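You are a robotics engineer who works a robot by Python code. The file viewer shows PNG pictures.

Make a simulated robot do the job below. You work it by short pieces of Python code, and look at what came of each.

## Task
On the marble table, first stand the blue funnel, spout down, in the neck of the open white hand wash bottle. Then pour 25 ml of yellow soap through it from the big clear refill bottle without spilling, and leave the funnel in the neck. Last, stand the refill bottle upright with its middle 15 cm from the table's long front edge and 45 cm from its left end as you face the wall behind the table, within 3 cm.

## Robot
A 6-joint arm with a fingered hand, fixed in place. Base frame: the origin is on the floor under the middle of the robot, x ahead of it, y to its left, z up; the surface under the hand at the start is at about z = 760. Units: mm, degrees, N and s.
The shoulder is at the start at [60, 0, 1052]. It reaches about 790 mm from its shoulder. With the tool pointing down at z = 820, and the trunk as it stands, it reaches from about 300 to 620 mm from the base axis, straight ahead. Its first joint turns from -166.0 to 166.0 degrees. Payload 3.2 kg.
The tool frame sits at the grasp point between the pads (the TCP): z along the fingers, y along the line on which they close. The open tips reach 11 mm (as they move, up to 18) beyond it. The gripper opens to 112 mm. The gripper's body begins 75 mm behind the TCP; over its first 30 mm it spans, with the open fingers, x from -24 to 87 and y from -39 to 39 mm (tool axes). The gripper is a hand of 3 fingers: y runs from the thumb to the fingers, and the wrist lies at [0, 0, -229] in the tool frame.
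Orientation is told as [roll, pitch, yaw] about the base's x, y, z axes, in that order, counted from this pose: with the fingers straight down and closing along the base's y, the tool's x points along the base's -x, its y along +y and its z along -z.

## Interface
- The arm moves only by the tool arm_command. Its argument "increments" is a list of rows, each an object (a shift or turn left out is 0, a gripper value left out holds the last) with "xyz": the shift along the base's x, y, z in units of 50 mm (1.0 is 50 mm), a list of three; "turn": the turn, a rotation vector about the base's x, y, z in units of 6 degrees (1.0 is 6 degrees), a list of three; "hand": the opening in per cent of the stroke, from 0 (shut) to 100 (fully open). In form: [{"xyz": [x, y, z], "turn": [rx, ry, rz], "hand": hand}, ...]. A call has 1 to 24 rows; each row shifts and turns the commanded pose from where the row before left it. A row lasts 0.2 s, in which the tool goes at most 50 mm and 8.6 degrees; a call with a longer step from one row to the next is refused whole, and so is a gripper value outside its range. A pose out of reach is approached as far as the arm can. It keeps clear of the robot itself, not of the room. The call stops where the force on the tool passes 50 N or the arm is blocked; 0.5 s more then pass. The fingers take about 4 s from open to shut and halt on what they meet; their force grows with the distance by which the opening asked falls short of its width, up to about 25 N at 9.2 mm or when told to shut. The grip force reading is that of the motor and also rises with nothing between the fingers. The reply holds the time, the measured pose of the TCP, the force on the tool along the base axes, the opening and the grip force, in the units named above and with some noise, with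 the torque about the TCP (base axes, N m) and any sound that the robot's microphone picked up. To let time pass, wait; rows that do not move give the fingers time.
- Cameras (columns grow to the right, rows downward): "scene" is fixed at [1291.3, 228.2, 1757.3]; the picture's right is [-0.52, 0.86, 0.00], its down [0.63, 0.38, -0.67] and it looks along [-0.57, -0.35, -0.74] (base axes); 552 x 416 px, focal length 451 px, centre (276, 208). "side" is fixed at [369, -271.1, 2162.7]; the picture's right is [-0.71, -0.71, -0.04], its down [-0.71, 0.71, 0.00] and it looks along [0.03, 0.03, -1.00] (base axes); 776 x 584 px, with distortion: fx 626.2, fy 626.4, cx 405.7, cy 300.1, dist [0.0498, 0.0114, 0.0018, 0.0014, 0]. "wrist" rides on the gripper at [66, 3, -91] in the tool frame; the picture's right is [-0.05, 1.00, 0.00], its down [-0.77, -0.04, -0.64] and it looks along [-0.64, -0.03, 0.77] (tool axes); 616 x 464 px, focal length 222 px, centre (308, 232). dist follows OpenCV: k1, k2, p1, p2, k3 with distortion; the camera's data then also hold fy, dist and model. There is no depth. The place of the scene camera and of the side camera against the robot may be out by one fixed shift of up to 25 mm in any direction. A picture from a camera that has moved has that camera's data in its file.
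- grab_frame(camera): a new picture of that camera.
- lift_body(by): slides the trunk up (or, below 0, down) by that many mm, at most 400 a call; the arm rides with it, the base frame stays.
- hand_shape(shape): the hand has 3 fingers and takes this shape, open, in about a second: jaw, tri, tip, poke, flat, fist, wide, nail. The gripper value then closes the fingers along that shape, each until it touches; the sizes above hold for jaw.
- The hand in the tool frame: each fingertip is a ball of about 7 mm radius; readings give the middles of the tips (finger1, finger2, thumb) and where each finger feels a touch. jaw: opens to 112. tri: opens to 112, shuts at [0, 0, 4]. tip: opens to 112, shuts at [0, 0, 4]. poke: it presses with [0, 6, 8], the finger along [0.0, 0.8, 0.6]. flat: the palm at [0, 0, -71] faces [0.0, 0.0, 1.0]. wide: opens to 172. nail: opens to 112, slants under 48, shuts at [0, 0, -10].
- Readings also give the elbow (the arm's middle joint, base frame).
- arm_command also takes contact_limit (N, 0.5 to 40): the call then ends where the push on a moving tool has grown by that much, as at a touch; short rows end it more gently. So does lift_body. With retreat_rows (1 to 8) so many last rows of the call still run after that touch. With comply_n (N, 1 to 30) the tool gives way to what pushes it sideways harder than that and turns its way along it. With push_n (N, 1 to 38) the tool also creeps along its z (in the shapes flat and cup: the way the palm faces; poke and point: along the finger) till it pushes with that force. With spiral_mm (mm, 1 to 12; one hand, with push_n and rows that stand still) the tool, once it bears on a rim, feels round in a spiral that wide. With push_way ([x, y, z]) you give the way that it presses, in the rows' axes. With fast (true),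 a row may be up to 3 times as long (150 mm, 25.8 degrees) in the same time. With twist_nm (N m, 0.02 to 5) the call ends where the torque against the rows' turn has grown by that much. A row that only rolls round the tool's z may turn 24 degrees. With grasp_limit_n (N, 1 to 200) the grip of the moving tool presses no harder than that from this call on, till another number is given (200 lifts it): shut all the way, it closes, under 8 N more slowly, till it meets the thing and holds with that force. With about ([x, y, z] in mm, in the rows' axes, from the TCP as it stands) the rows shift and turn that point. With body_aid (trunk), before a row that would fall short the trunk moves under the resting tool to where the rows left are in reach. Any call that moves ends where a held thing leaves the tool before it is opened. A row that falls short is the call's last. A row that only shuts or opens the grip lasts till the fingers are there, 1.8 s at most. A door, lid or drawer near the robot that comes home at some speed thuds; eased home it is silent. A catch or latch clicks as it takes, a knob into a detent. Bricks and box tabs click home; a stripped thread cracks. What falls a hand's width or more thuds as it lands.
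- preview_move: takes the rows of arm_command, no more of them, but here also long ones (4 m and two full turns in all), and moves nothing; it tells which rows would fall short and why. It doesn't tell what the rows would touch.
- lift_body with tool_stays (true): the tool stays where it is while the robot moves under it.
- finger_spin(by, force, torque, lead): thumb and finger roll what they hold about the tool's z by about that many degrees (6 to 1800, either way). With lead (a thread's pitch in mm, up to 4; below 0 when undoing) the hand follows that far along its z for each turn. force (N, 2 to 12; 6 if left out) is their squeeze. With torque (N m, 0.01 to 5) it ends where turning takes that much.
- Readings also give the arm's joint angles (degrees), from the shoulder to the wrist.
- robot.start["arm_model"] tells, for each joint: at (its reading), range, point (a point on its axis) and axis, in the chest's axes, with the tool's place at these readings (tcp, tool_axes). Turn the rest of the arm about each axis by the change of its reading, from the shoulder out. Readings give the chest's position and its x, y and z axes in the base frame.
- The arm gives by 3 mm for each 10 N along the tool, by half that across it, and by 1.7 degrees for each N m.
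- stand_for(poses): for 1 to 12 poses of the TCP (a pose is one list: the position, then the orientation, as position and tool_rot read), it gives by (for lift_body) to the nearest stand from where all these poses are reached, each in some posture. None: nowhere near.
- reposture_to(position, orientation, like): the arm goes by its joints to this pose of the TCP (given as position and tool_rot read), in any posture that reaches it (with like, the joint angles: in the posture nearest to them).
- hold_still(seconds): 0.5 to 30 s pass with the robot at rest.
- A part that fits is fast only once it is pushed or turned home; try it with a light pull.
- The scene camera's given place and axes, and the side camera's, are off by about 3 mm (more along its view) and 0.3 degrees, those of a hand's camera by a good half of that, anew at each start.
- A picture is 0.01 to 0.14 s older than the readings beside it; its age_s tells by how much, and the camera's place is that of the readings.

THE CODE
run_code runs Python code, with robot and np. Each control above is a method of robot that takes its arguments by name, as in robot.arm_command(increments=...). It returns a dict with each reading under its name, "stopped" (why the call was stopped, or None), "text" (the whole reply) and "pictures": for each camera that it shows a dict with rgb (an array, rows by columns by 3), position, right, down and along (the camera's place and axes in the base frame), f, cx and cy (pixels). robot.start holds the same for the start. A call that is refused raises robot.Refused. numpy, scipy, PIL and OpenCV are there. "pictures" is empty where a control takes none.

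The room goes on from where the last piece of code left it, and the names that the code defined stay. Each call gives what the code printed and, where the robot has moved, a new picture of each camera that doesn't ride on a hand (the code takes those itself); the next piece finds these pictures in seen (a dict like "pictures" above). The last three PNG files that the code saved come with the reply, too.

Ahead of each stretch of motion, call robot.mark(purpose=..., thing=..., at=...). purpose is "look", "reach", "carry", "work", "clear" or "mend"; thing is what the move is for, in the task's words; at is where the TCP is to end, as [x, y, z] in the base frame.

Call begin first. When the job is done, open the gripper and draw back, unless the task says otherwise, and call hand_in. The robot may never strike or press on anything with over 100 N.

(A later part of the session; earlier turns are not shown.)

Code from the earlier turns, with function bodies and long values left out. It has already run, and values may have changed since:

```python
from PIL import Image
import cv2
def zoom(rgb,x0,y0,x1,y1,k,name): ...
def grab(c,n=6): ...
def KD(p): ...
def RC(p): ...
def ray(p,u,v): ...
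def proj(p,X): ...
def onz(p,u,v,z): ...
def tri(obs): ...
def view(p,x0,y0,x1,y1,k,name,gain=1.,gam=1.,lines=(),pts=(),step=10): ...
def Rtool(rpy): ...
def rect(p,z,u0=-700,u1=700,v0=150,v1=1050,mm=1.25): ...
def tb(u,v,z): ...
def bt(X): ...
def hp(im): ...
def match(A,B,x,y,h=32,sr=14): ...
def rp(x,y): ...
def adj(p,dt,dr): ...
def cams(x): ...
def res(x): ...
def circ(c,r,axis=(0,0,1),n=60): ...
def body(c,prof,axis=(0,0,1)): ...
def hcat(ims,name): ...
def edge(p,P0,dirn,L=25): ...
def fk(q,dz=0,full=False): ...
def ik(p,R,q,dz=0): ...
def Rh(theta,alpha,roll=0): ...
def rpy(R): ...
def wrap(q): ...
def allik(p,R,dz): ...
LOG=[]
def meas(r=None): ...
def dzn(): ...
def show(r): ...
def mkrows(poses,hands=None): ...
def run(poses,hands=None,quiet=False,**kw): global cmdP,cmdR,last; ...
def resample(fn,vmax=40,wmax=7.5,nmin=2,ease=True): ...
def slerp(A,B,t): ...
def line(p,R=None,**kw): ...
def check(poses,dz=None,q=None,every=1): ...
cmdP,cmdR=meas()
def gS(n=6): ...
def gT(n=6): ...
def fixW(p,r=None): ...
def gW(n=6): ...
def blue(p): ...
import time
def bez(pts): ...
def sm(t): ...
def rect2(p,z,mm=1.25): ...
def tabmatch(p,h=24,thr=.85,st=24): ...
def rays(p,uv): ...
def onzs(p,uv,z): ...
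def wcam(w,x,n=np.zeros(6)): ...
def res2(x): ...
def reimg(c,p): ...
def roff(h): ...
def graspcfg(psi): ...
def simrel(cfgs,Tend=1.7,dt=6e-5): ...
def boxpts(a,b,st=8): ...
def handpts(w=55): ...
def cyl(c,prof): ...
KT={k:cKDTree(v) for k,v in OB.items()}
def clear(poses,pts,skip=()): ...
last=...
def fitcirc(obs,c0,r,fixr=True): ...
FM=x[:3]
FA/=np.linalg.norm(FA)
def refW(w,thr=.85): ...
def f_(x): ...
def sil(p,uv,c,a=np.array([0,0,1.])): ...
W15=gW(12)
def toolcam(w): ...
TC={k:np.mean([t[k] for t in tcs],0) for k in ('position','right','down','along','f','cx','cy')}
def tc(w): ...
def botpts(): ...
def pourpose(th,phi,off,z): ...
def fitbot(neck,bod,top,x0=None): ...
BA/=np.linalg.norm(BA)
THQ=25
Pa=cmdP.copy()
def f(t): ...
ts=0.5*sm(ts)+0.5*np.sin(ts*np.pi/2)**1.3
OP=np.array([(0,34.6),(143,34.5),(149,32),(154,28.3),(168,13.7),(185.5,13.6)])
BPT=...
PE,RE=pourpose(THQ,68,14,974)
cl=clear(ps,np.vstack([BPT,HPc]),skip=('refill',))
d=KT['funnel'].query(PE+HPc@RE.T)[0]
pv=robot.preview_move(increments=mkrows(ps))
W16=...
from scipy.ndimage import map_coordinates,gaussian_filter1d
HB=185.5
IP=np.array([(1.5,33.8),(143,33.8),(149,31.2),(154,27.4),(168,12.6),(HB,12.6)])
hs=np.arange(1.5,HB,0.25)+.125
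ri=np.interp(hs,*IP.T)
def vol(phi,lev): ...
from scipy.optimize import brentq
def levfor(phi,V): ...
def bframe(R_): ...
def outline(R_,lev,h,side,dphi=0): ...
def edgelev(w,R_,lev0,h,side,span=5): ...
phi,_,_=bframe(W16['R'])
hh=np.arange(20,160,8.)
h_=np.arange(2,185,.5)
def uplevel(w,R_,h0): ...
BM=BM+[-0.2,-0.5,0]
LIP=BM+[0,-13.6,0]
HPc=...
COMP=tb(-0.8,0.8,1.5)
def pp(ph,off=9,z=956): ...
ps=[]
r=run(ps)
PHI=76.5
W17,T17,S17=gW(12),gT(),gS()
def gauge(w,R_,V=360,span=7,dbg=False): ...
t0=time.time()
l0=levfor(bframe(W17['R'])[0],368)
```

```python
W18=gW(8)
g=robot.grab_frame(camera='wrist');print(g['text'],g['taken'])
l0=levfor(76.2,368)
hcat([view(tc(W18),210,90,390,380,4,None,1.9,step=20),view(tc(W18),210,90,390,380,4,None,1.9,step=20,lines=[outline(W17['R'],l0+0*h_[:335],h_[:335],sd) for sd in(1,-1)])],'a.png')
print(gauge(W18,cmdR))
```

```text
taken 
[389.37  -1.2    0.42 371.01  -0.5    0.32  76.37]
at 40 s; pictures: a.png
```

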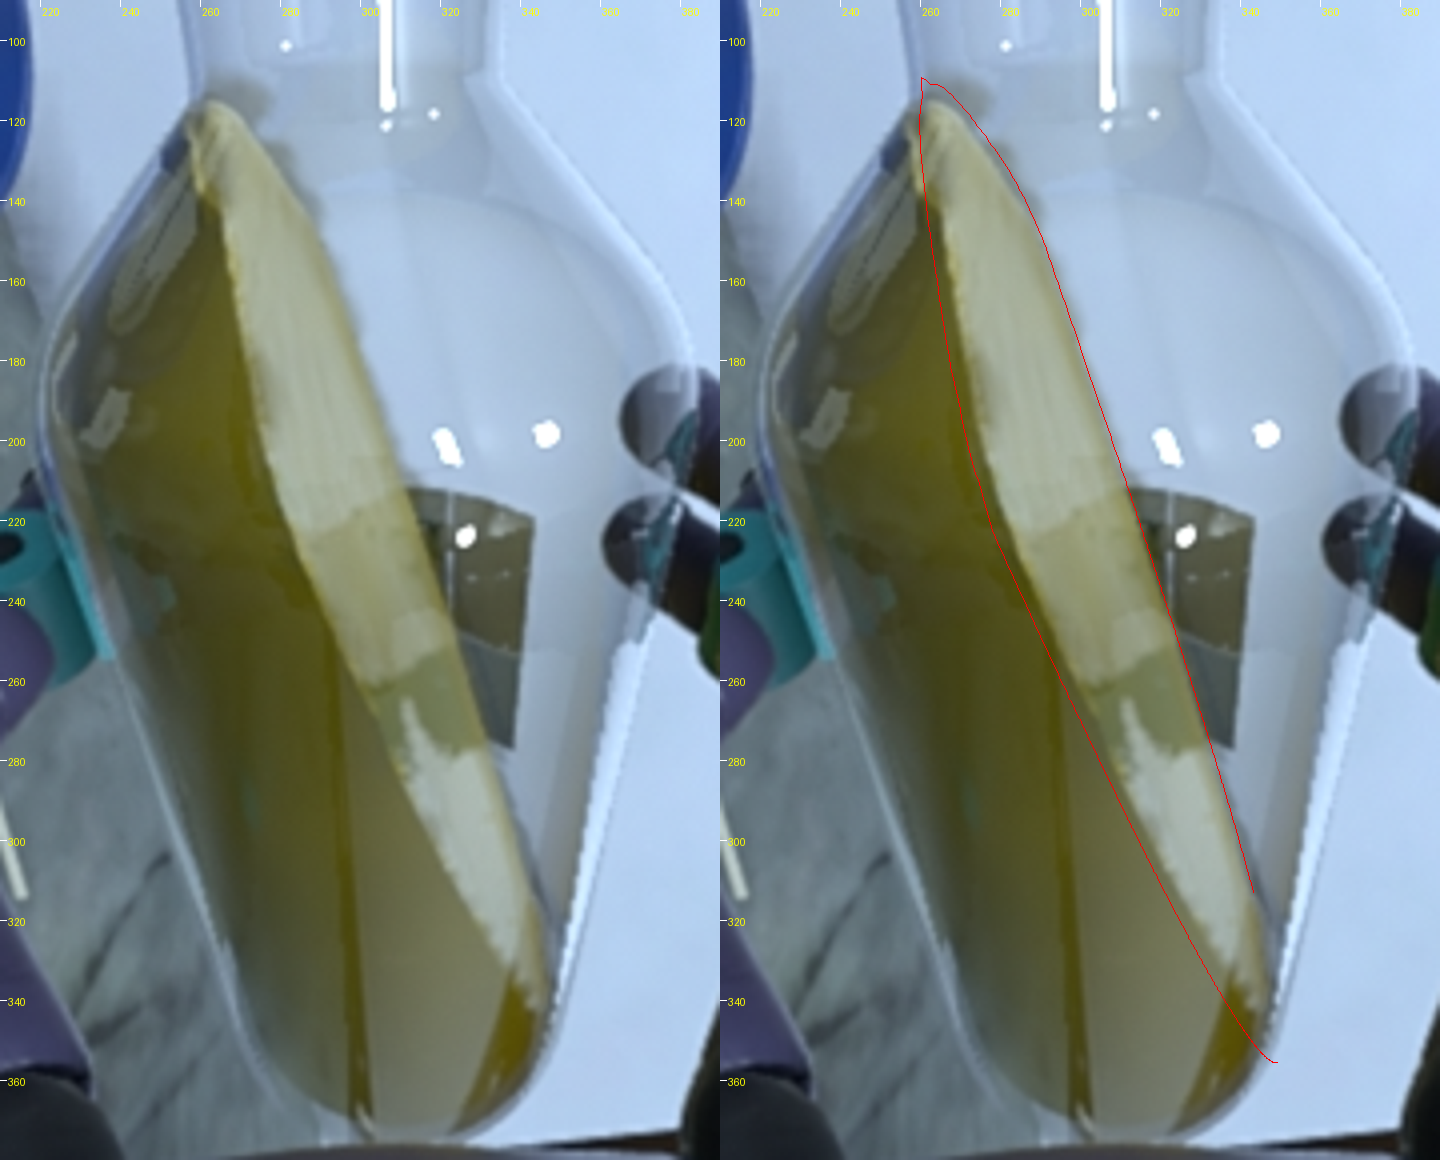

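```python
FR=[]
def yel(a):
    a=np.asarray(a,float);return (a[...,0]+a[...,1])/2-a[...,2]
def snap():
    w=gW(1);g=gauge(w,cmdR,V=365);y=yel(w['rgb'])
    w.update(t=last['time_s'],phi=PHI,g=g,wall=time.time(),stream=int((y[5:100,215:245]>-25).sum()),fun=int((y[0:150,70:200]>5).sum()),neck=int((y[45:108,250:300]>-15).sum()));FR.append(w)
    print(len(FR)-1,'t',w['t'],'phi',PHI,'gauge',g[:6],'neck',w['neck'],'stream',w['stream'],'fun',w['fun']);return w
def tilt(ph,n=2,**kw):
    global PHI
    r=run([pp(PHI+(ph-PHI)*(i+1)/n,**kw) for i in range(n)],quiet=True);PHI=ph;return r
def sheet(fr,name,box=(50,0,370,200),k=2,cols=2):
    ims=[view(w,*box,k,None,1.8,step=50) for w in fr];wd,ht=ims[0].size
    o=Image.new('RGB',(wd*cols,ht*(-(-len(ims)//cols))))
    for i,im in enumerate(ims):o.paste(im,(i%cols*wd,i//cols*ht))
    o.save(name)
snap()
r=tilt(79,6);show(r)
for i in range(5): snap();time.sleep(.4)
print(np.diff([w['wall'] for w in FR]))
sheet(FR,'a.png')
```

```text
0 t 37.1 phi 76.5 gauge [389.35  -1.2    0.42 371.04  -0.5    0.32] neck 71 stream 2796 fun 0
t 42.3 stop None uvz [-37.62 679.53 956.9 ] err [-0.16  0.23 -1.77] rerr [ 0.06 -0.2  -0.1 ] F [0.4, 0.0, -4.0] T [0.16, -0.12, 0.03] open 59.8 grip 18.1 q [58.2, 47.1, 0.0, 90.7, -28.0, -68.0, 58.8]
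1 t 42.3 phi 79 gauge [377.77  -1.6    0.23 376.48  -1.6    0.24] neck 41 stream 848 fun 0
2 t 42.3 phi 79 gauge [377.96  -1.6    0.23 376.75  -1.6    0.24] neck 68 stream 2740 fun 0
3 t 42.3 phi 79 gauge [377.54  -1.6    0.23 377.48  -1.6    0.24] neck 56 stream 2367 fun 0
4 t 42.3 phi 79 gauge [377.92  -1.6    0.23 377.05  -1.6    0.24] neck 42 stream 782 fun 0
5 t 42.3 phi 79 gauge [377.61  -1.6    0.23 377.4   -1.6    0.24] neck 50 stream 2239 fun 0
[1.97 0.73 0.72 0.7  0.7 ]
at 42 s; pictures: scene, side, a.png
```

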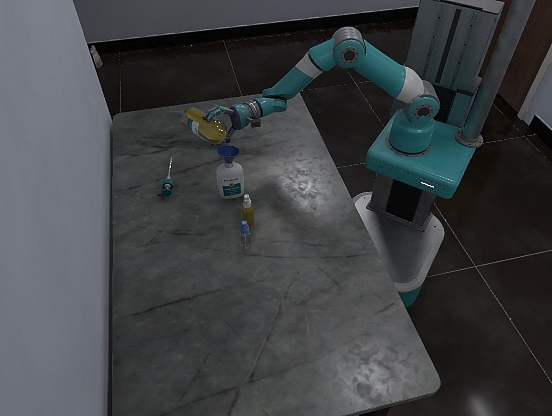

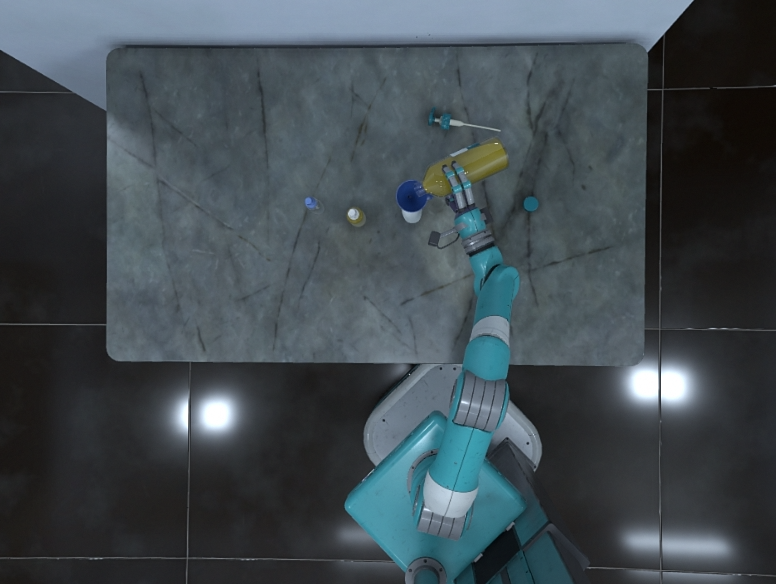

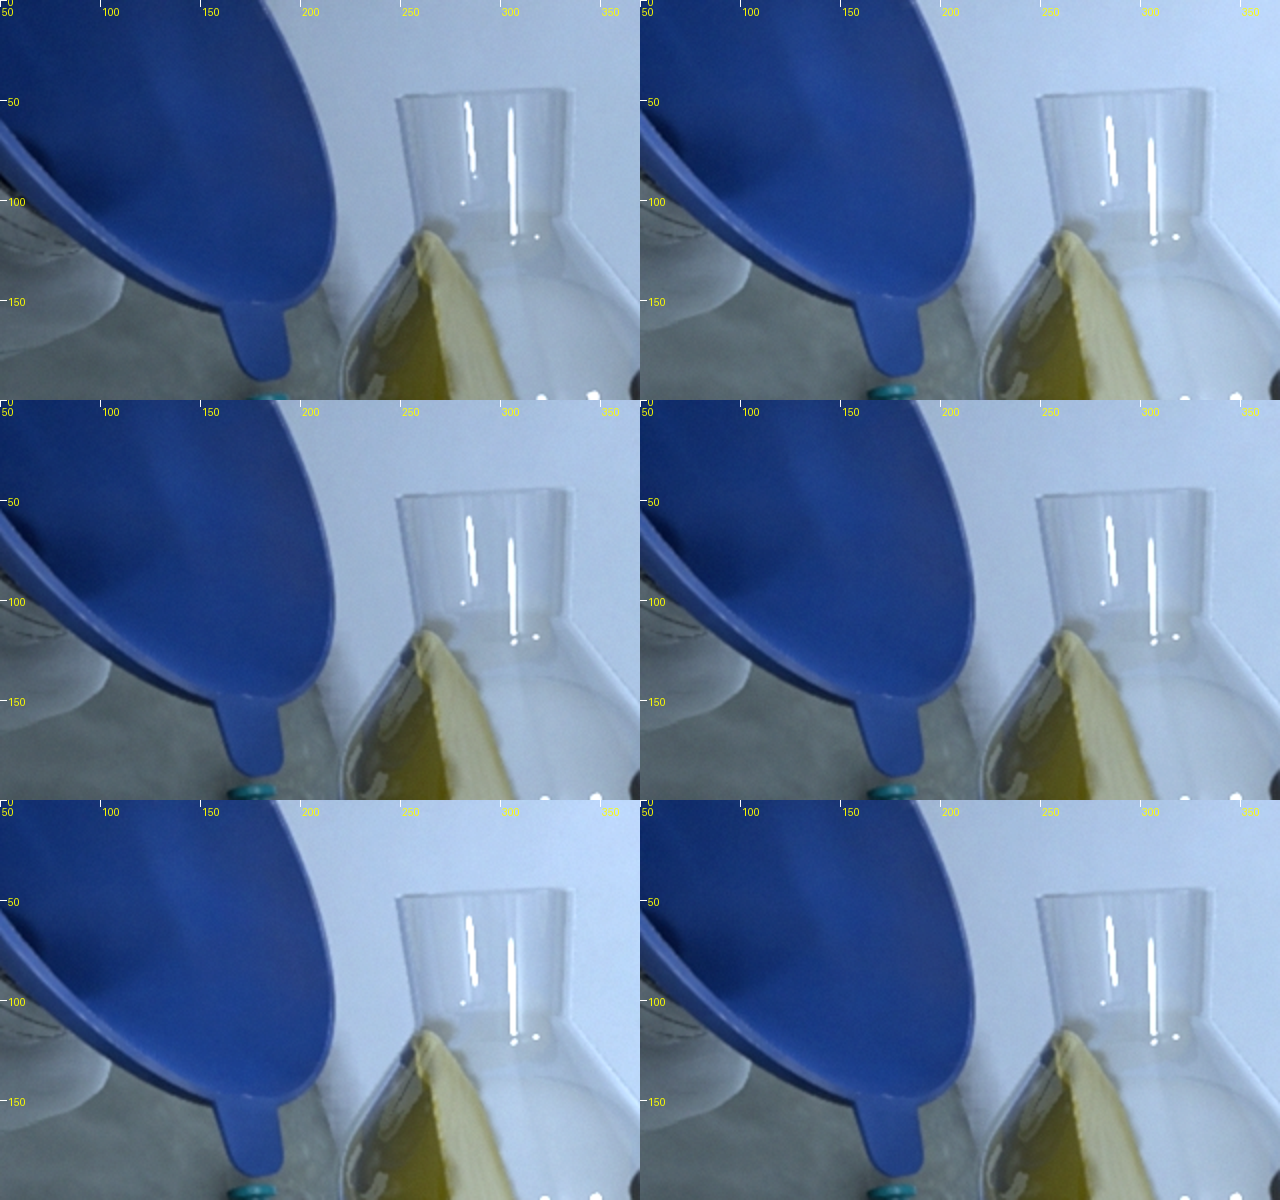

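```python
W19=gW(8)
hcat([view(tc(W18),210,90,390,380,4,None,1.9,step=20),view(tc(W19),210,90,390,380,4,None,1.9,step=20)],'a.png')
print(last['text'])
```

```text
time_s: 42.3
position: [507.1, -453.9, 956.9]
tool_rot: [89.9, 10.9, -110.2]
wrist_force: [0.4, 0.0, -4.0]
wrist_torque: [0.16, -0.12, 0.03]
opening: 59.8
grip_force: 18.1
shape: jaw
fingertips: [[10.4, 35.8, 4.1], [-9.9, 34.5, 4.0], [-0.4, -39.6, 2.6]]
touch: [[9.6, 32.4, 1.7], [-10.5, 31.2, 2.7], [0.7, -36.7, -2.7]]
joint angles: [58.2, 47.1, 0.0, 90.7, -28.0, -68.0, 58.8]
elbow: [186.2, -203.7, 1127.3]
joints allow a turn about the tool's z of: [110.0, -230.0]
trunk travel left (down, up): [-435.0, 155.0]
chest position: [-0.8, 0.0, 951.8]
chest axes: [[1.0, 0.0, -0.0003], [0.0, 1.0, 0.0003], [0.0003, -0.0003, 1.0]]
at 42 s; pictures: a.png
```

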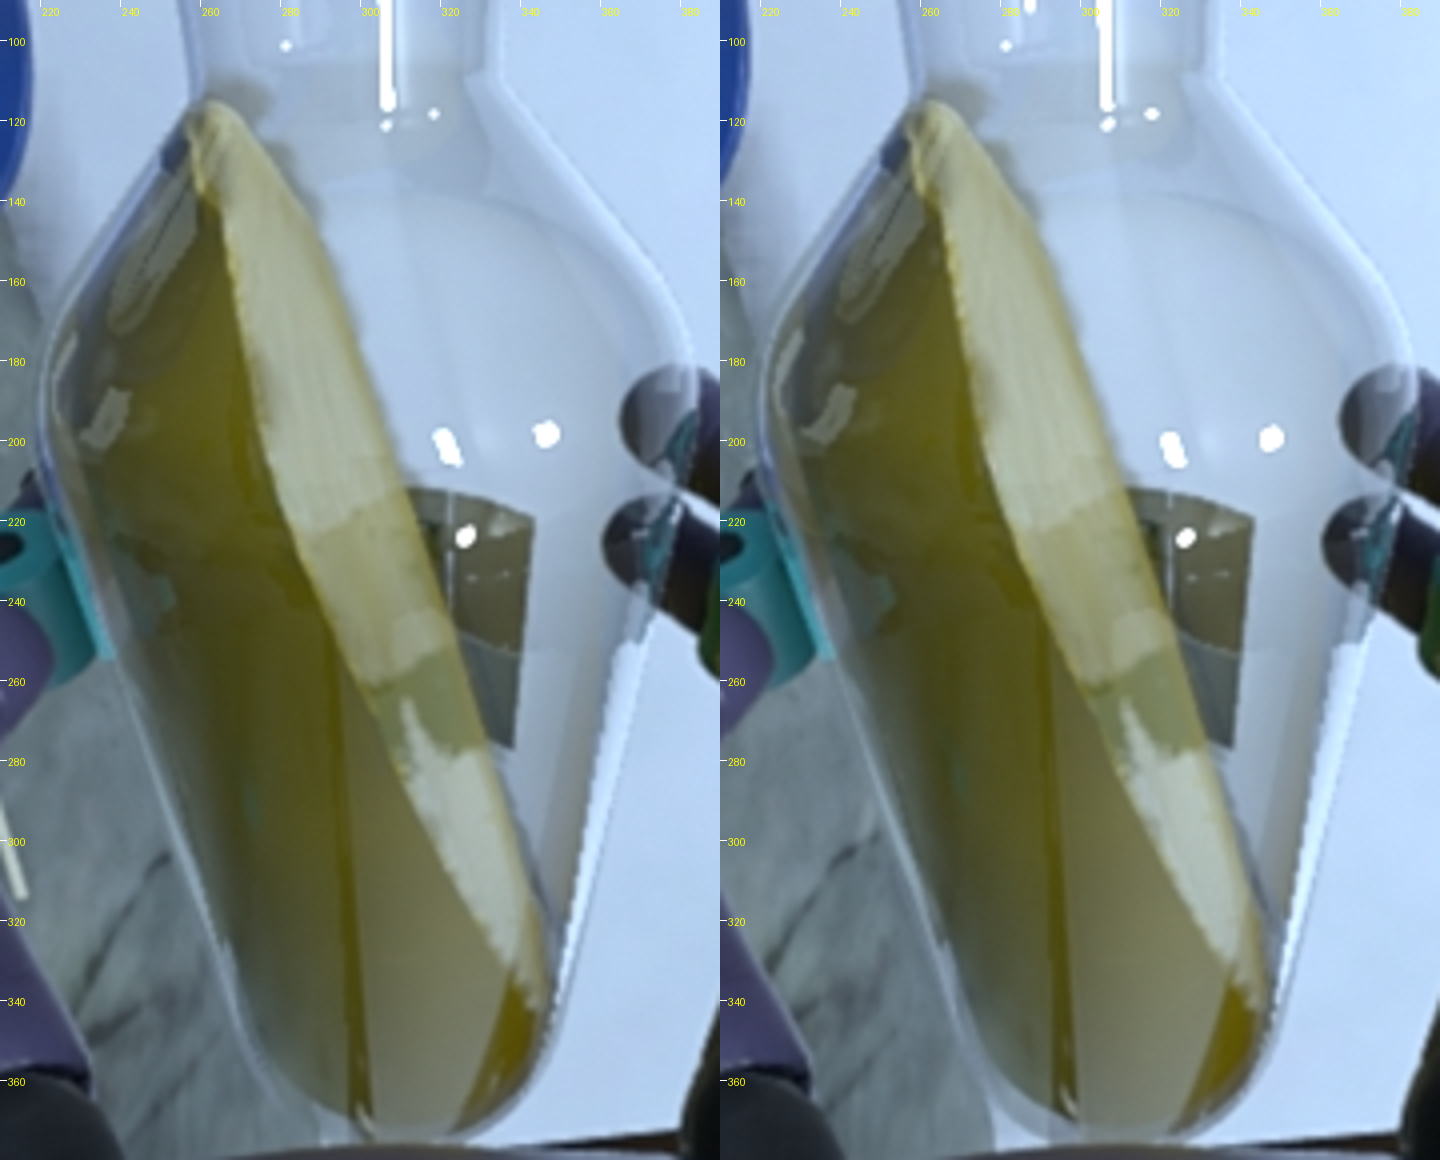

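```python
APX=FM-FA*43.0
def funvol(z):
    d=max(z-APX[2],0);b=np.arctan(.704);t=np.arccos(FA[2]);return np.pi/3*d**3*np.sin(b)**2*np.cos(b)/(np.cos(b+t)*np.cos(b-t))**1.5/1000
print('funnel holds',funvol((circ(FM,30.3,FA)[:,2]).min()))
def yn(a):
    a=cv2.GaussianBlur(np.asarray(a,np.float32),(0,0),.7);return np.log(a[...,0]+10)-np.log(a[...,2]+10)
def funlevel(w):
    y=yn(w['rgb']);Hq=Rh(THQ,0);e1=Hq[:,2]-FA*(Hq[:,2]@FA);e1/=np.linalg.norm(e1);e2=np.cross(e1,FA);zs=[]
    for an in np.radians(np.arange(-40,61,10)):
        hh=np.arange(8,42,.25);X=APX+hh[:,None]*(FA+.704*(np.cos(an)*e1+np.sin(an)*e2));uv=proj(w,X)-.5
        v=map_coordinates(y,[uv[:,1],uv[:,0]],order=1,cval=-1)>-.4;k=np.argmin(v);zs.append(X[k,2])
    return np.median(zs)
def gauge(w,R_,V=360,span=8):
    phi,_,_=bframe(R_);l0=levfor(phi,V);L=np.arange(-span,span,.1)+l0;h=np.arange(25,146,2.);Hh_,LL=np.meshgrid(h,L,indexing='ij')
    a=np.asarray(w['rgb'],float);out=[]
    for side in (-1,1):
        X=(outline(R_,LL,Hh_,side).reshape(-1,3)-TC['position'])@RC(TC).T;uv=X[:,:2]/X[:,2:]*TC['f']+[307.5,231.5]
        g=np.log(a[...,:2].mean(2)+10) if side<0 else np.log(a[...,2]+10)-np.log(a[...,0]+10)
        d=gaussian_filter1d(map_coordinates(g,[uv[:,1],uv[:,0]],order=1).reshape(Hh_.shape),4,axis=1,order=1);d=np.tanh(np.maximum(d,0)/.04)
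        best=(-1,)
        for dp in np.arange(-5,2.5,.2):
            sh=np.radians(dp)*(h-80)*10;sc=map_coordinates(d,[np.arange(len(h))[:,None]+0*LL,np.arange(len(L))[None]+sh[:,None]],order=1).mean(0)
            k=int(np.clip(sc.argmax(),1,len(L)-2))
            if sc[k]>best[0]: best=(sc[k],L[k]+.05*(sc[k-1]-sc[k+1])/(sc[k-1]-2*sc[k]+sc[k+1]),dp)
        out+=[vol(phi,best[1]),best[2],best[0]]
    return np.array(out+[phi])
def snap():
    w=gW(1);w['wall']=time.time();g=gauge(w,cmdR,V=365);y=yn(w['rgb']);fl=funlevel(w)
    w.update(t=last['time_s'],phi=PHI,g=g,stream=float((y[0:100,222:240]>-.1).sum()/18),fun=funvol(fl),neck=int((y[45:108,250:300]>-.1).sum()));FR.append(w)
    print(len(FR)-1,'t',w['t'],'phi',round(PHI,2),'gauge',g[:6],'neck',w['neck'],'stream %.1f'%w['stream'],'fun %.1f'%w['fun']);return w
n0=len(FR);w=snap()
while PHI<81.9 and w['neck']<15:
    tilt(PHI+.5,2);w=snap()
for i in range(4):
    if w['fun']>8 or w['g'][0]<376: break
    time.sleep(.4);w=snap()
if w['fun']>8 or (w['stream']>0 and w['g'][0]<376): tilt(75,3);snap()
sheet(FR[n0:][-8:],'a.png')
view(FR[-1],0,0,460,400,3,'b.png',1.7,step=50)
```

```text
funnel holds 25.895467945796746
6 t 42.3 phi 79 gauge [393.93  -3.8    0.4  374.54  -3.2    0.33] neck 29 stream 0.0 fun 0.4
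7 t 42.3 phi 79 gauge [391.08  -3.4    0.4  375.14  -3.2    0.32] neck 31 stream 0.0 fun 0.4
8 t 42.3 phi 79 gauge [391.03  -3.4    0.4  374.34  -3.2    0.32] neck 31 stream 0.0 fun 0.4
9 t 42.3 phi 79 gauge [390.96  -3.4    0.4  374.51  -3.2    0.33] neck 31 stream 0.0 fun 0.4
10 t 42.3 phi 79 gauge [390.88  -3.4    0.4  374.11  -3.2    0.33] neck 33 stream 0.0 fun 0.4
at 42 s; pictures: a.png, b.png
```

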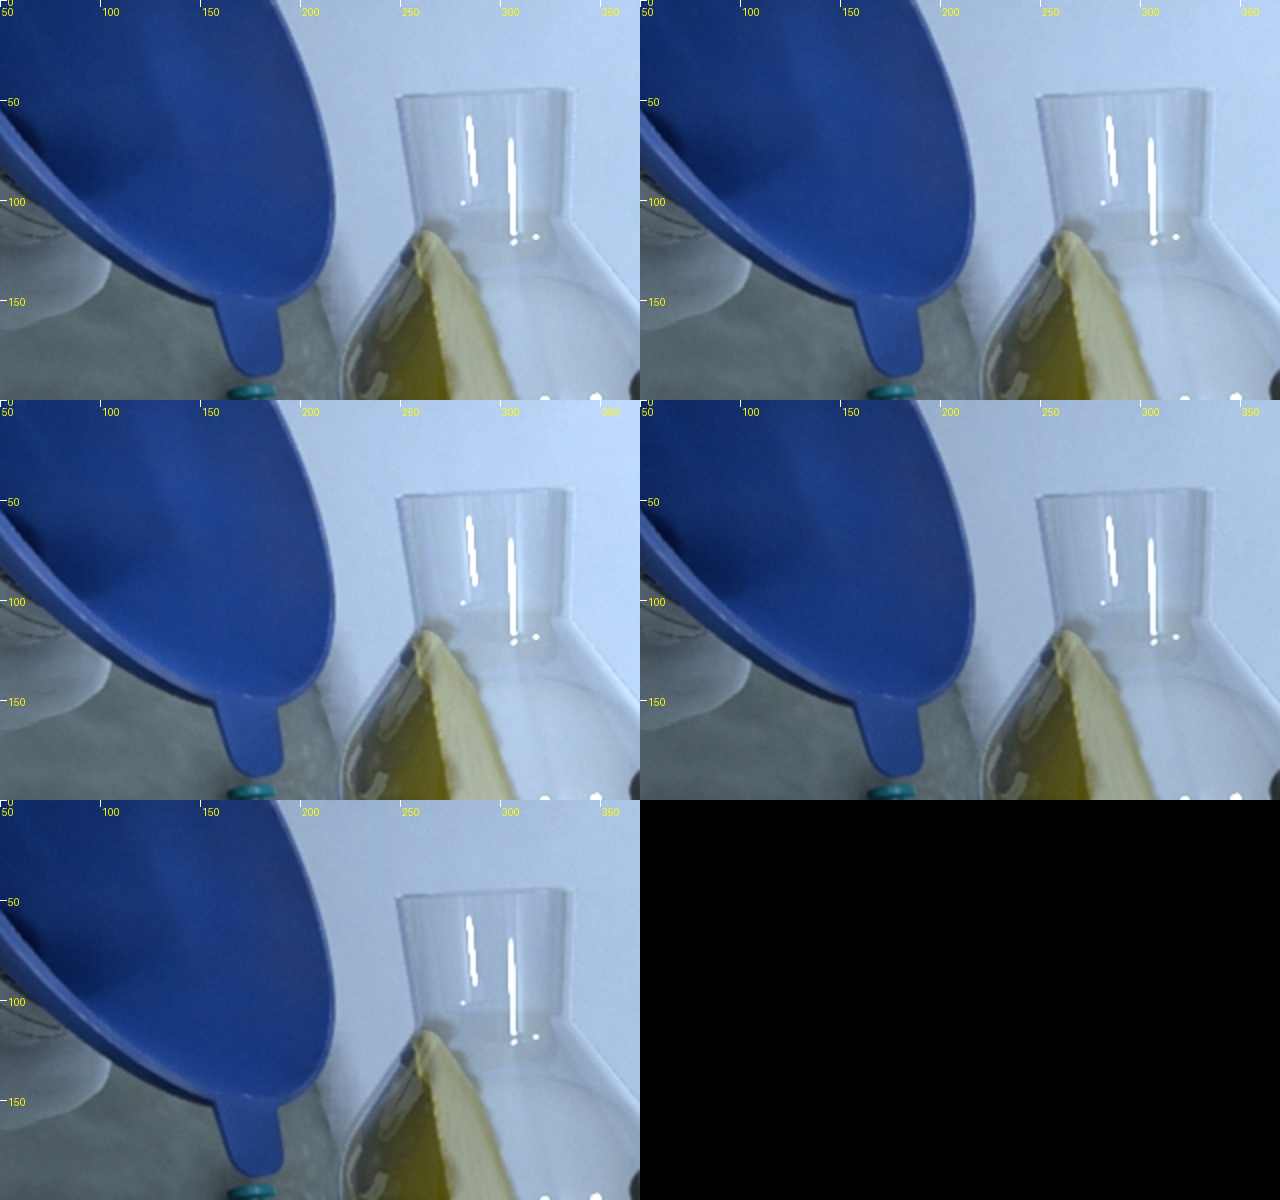

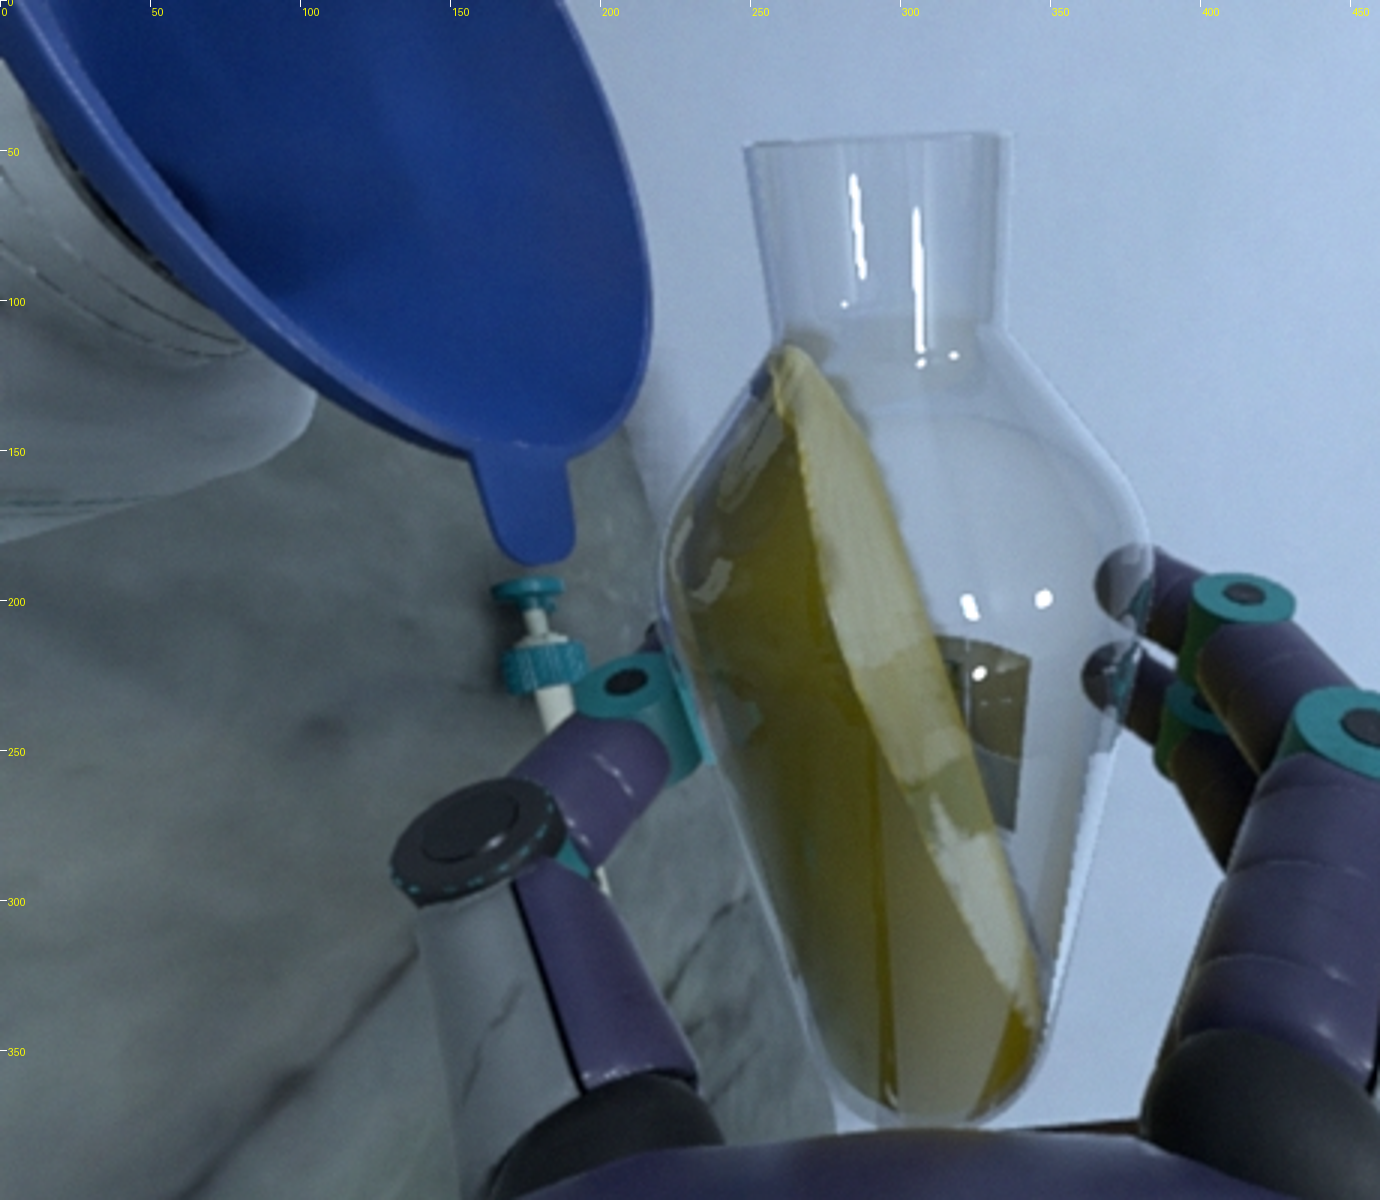

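```python
def gauge(w,R_,V=360,span=8):
    phi,_,_=bframe(R_);l0=levfor(phi,V);L=np.arange(-span,span,.1)+l0;h=np.arange(25,146,2.);Hh_,LL=np.meshgrid(h,L,indexing='ij')
    a=np.asarray(w['rgb'],float);out=[]
    for side in (-1,1):
        X=(outline(R_,LL,Hh_,side).reshape(-1,3)-TC['position'])@RC(TC).T;uv=X[:,:2]/X[:,2:]*TC['f']+[307.5,231.5]
        g=np.log(a[...,:2].mean(2)+10) if side<0 else np.log(a[...,2]+10)-np.log(a[...,0]+10)
        d=gaussian_filter1d(map_coordinates(g,[uv[:,1],uv[:,0]],order=1).reshape(Hh_.shape),4,axis=1,order=1);d=np.tanh(np.maximum(d,0)/.04)
        best=(-1,)
        for dp in np.arange(-5,2.5,.2):
            sh=np.radians(dp)*(h-80)*10;sc=map_coordinates(d,[np.arange(len(h))[:,None]+0*LL,np.arange(len(L))[None]+sh[:,None]],order=1).mean(0)
            k=int(np.clip(sc.argmax(),1,len(L)-2))
            if sc[k]>best[0]: best=(sc[k],L[k]+.05*(sc[k-1]-sc[k+1])/(sc[k-1]-2*sc[k]+sc[k+1]),dp)
        out+=[vol(phi+best[2],best[1]+np.radians(best[2])*107),best[2],best[0]]
    return np.array(out+[phi])
print(gauge(W18,W17['R']))
n0=len(FR);w=snap();G0=w['g'].copy()
while PHI<81.9 and w['neck']<70 and w['g'][4]<-2.5:
    tilt(PHI+.5,2);w=snap()
for i in range(4):
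    if w['fun']>8 or w['g'][0]<G0[0]-14: break
    time.sleep(.4);w=snap()
if w['fun']>8 or (w['stream']>0 and w['g'][0]<G0[0]-14): tilt(75,3);snap()
sheet(FR[n0:][-8:],'a.png')
view(FR[-1],0,0,460,400,3,'b.png',1.7,step=50)
```

```text
[387.33  -0.8    0.42 370.4   -0.2    0.32  76.07]
11 t 42.3 phi 79 gauge [388.08  -3.8    0.41 370.47  -3.2    0.32] neck 31 stream 0.0 fun 0.4
12 t 42.8 phi 79.5 gauge [386.42  -4.     0.4  370.16  -3.6    0.32] neck 33 stream 0.0 fun 0.4
13 t 43.5 phi 80.0 gauge [388.02  -4.8    0.39 370.35  -4.2    0.31] neck 30 stream 0.0 fun 0.4
14 t 44.3 phi 80.5 gauge [385.47  -4.8    0.39 370.02  -4.6    0.32] neck 31 stream 0.0 fun 0.4
15 t 45.2 phi 81.0 gauge [384.83  -5.     0.38 369.54  -5.     0.31] neck 23 stream 0.0 fun 0.4
16 t 46.0 phi 81.5 gauge [381.14  -5.     0.31 368.59  -5.     0.29] neck 28 stream 0.0 fun 0.4
17 t 46.8 phi 82.0 gauge [377.84  -5.     0.27 368.6   -5.     0.25] neck 29 stream 0.0 fun 0.4
18 t 46.8 phi 82.0 gauge [377.93  -5.     0.26 368.62  -5.     0.25] neck 30 stream 0.0 fun 0.4
19 t 46.8 phi 82.0 gauge [377.86  -5.     0.27 369.72  -5.     0.25] neck 27 stream 0.0 fun 0.4
20 t 46.8 phi 82.0 gauge [377.8   -5.     0.27 368.68  -5.     0.25] neck 29 stream 0.0 fun 0.4
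21 t 46.8 phi 82.0 gauge [378.12  -5.     0.27 369.19  -5.     0.25] neck 28 stream 0.0 fun 0.4
at 47 s; pictures: scene, side, a.png, b.png
```

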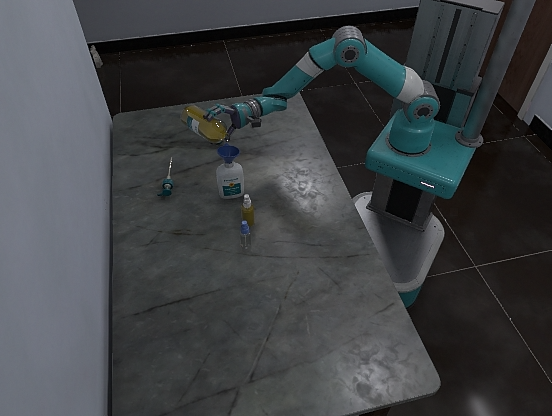

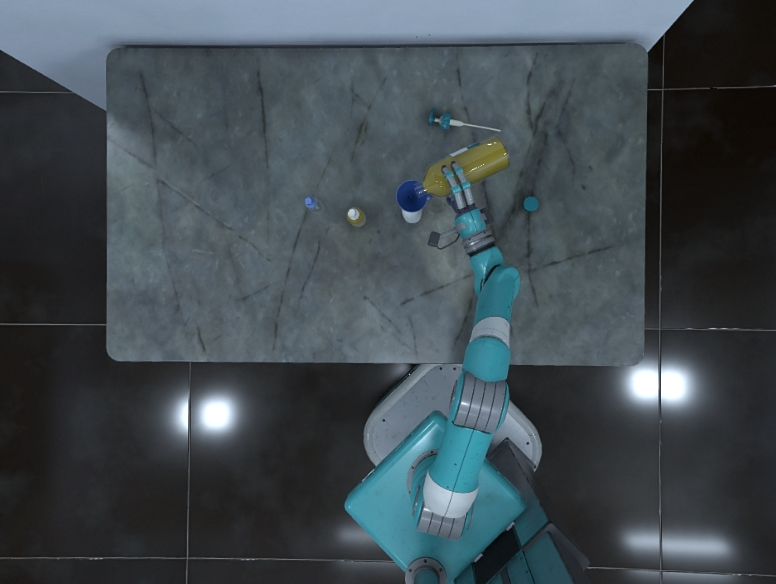

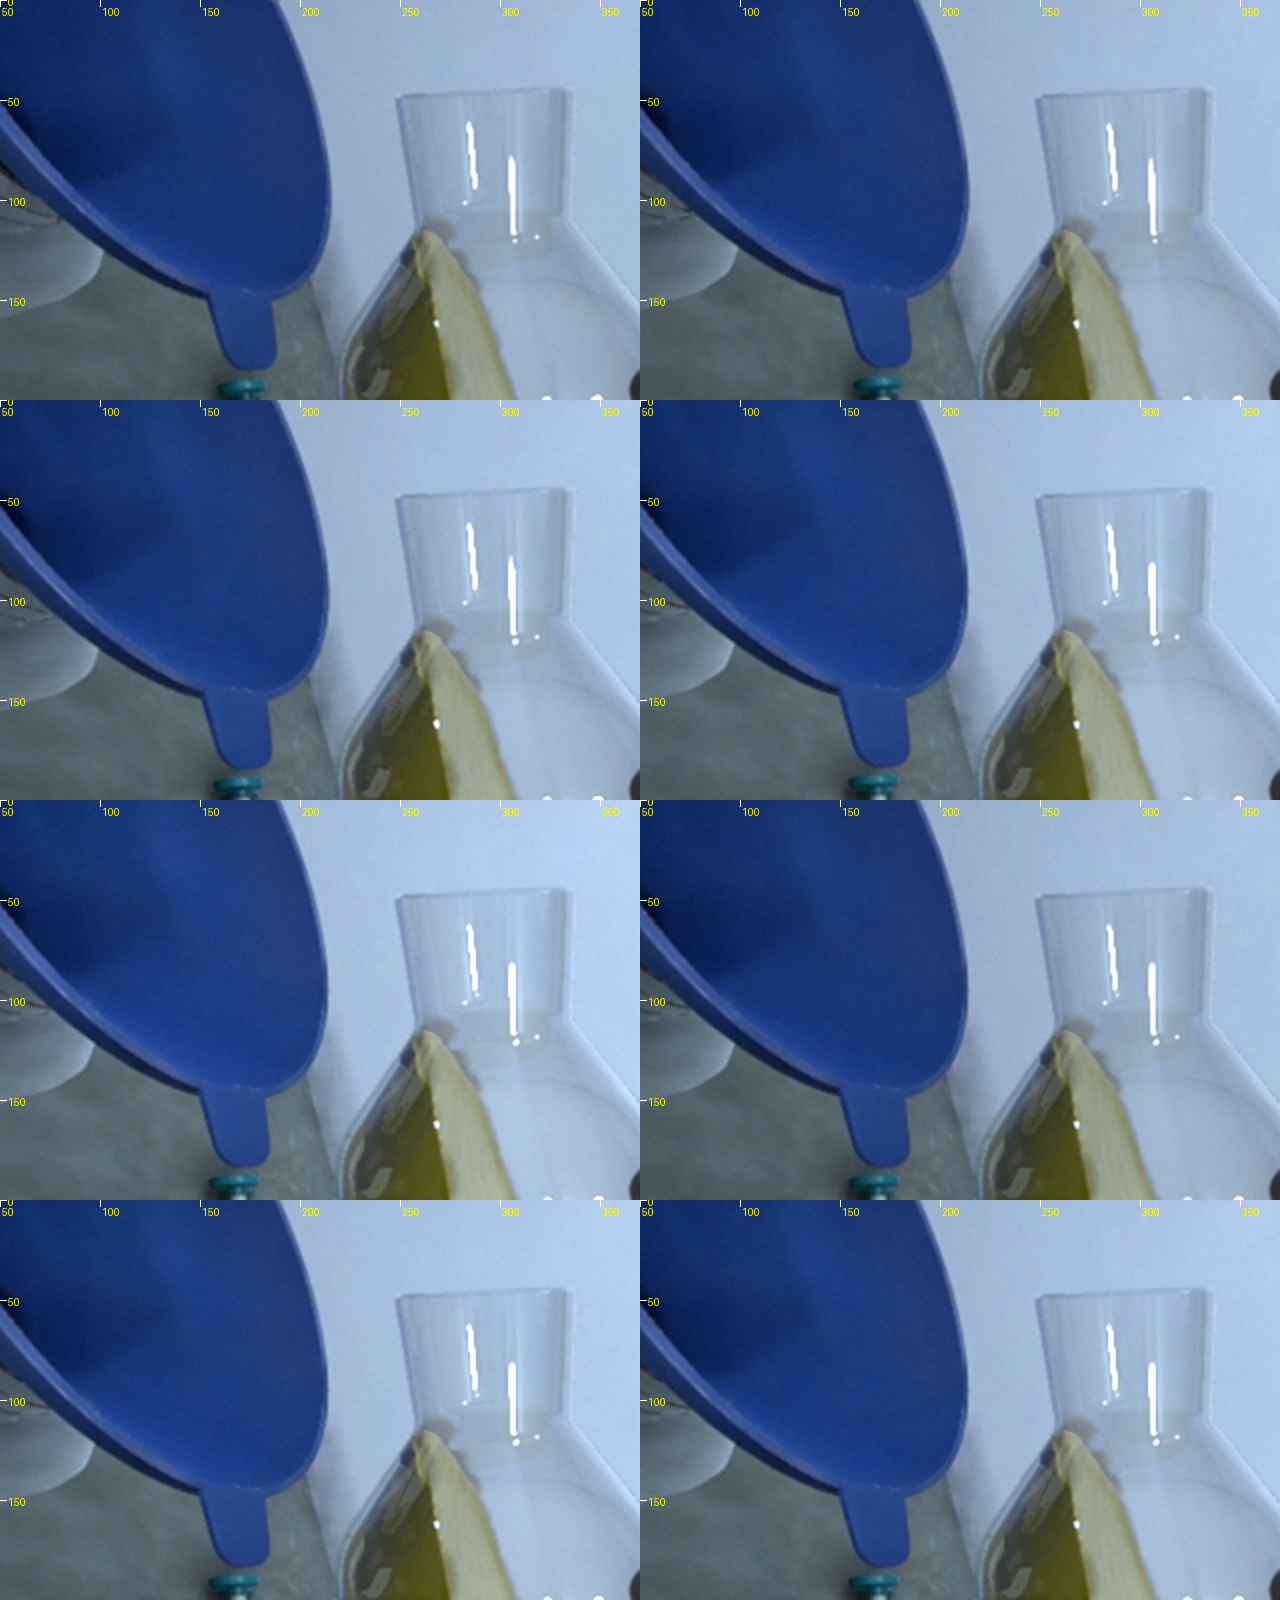

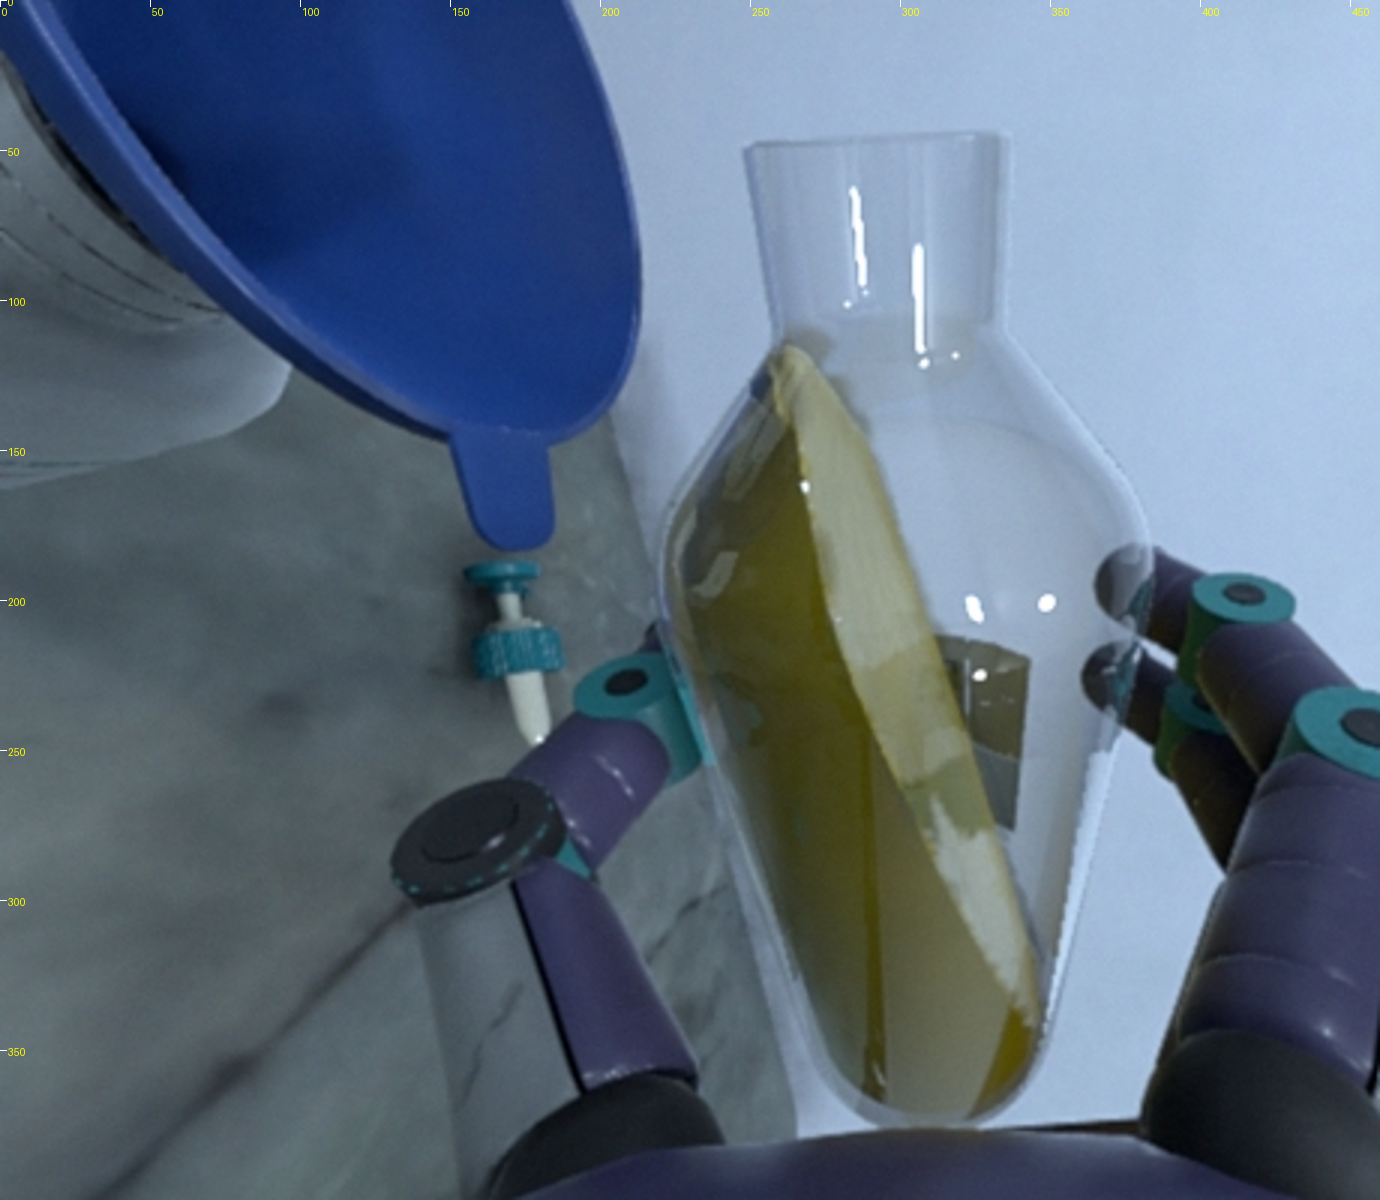

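```python
print([(l['wrist_force'][2],l['wrist_torque'][0],l['tool_rot'][1]) for l in LOG[-9:]])
n0=len(FR)
r=run([pp(a) for a in (83.5,83.5,80)],quiet=True);PHI=80;show(r)
w=snap()
for i in range(5):
    if w['fun']>10: break
    time.sleep(.25);w=snap()
if w['fun']>10: tilt(75,2);snap()
sheet(FR[n0:][-8:],'a.png')
view(FR[-1],0,0,460,400,3,'b.png',1.7,step=50)
```

```text
[(-3.4, 0.17, 22.0), (-4.4, 0.16, 13.8), (-4.0, 0.16, 10.9), (-4.2, 0.19, 10.6), (-3.9, 0.18, 10.1), (-2.6, 0.18, 9.5), (-3.9, 0.17, 8.7), (-4.7, 0.17, 8.7), (-3.8, 0.18, 8.1)]
t 47.7 stop None uvz [-36.91 679.67 958.9 ] err [ 0.58  0.38 -0.98] rerr [ 0.15 -0.3  -0.1 ] F [0.2, -0.2, -4.6] T [0.19, -0.08, 0.01] open 59.8 grip 17.8 q [58.2, 46.8, 0.0, 90.6, -28.3, -67.7, 58.0]
22 t 47.7 phi 80 gauge [375.12  -0.2    0.29 368.14  -0.2    0.23] neck 1723 stream 0.0 fun 0.4
23 t 47.7 phi 80 gauge [376.22  -0.4    0.3  368.23   0.     0.24] neck 1766 stream 0.0 fun 0.8
24 t 47.7 phi 80 gauge [376.34  -0.4    0.3  367.96   0.     0.24] neck 1806 stream 0.0 fun 0.8
25 t 47.7 phi 80 gauge [376.67  -0.4    0.33 372.22  -0.2    0.21] neck 1786 stream 0.0 fun 0.8
26 t 47.7 phi 80 gauge [376.76  -0.4    0.33 372.49  -0.2    0.21] neck 1782 stream 0.0 fun 0.8
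27 t 47.7 phi 80 gauge [376.81  -0.4    0.33 372.27  -0.2    0.21] neck 1802 stream 0.0 fun 0.8
at 50 s; pictures: scene, side, a.png, b.png
```

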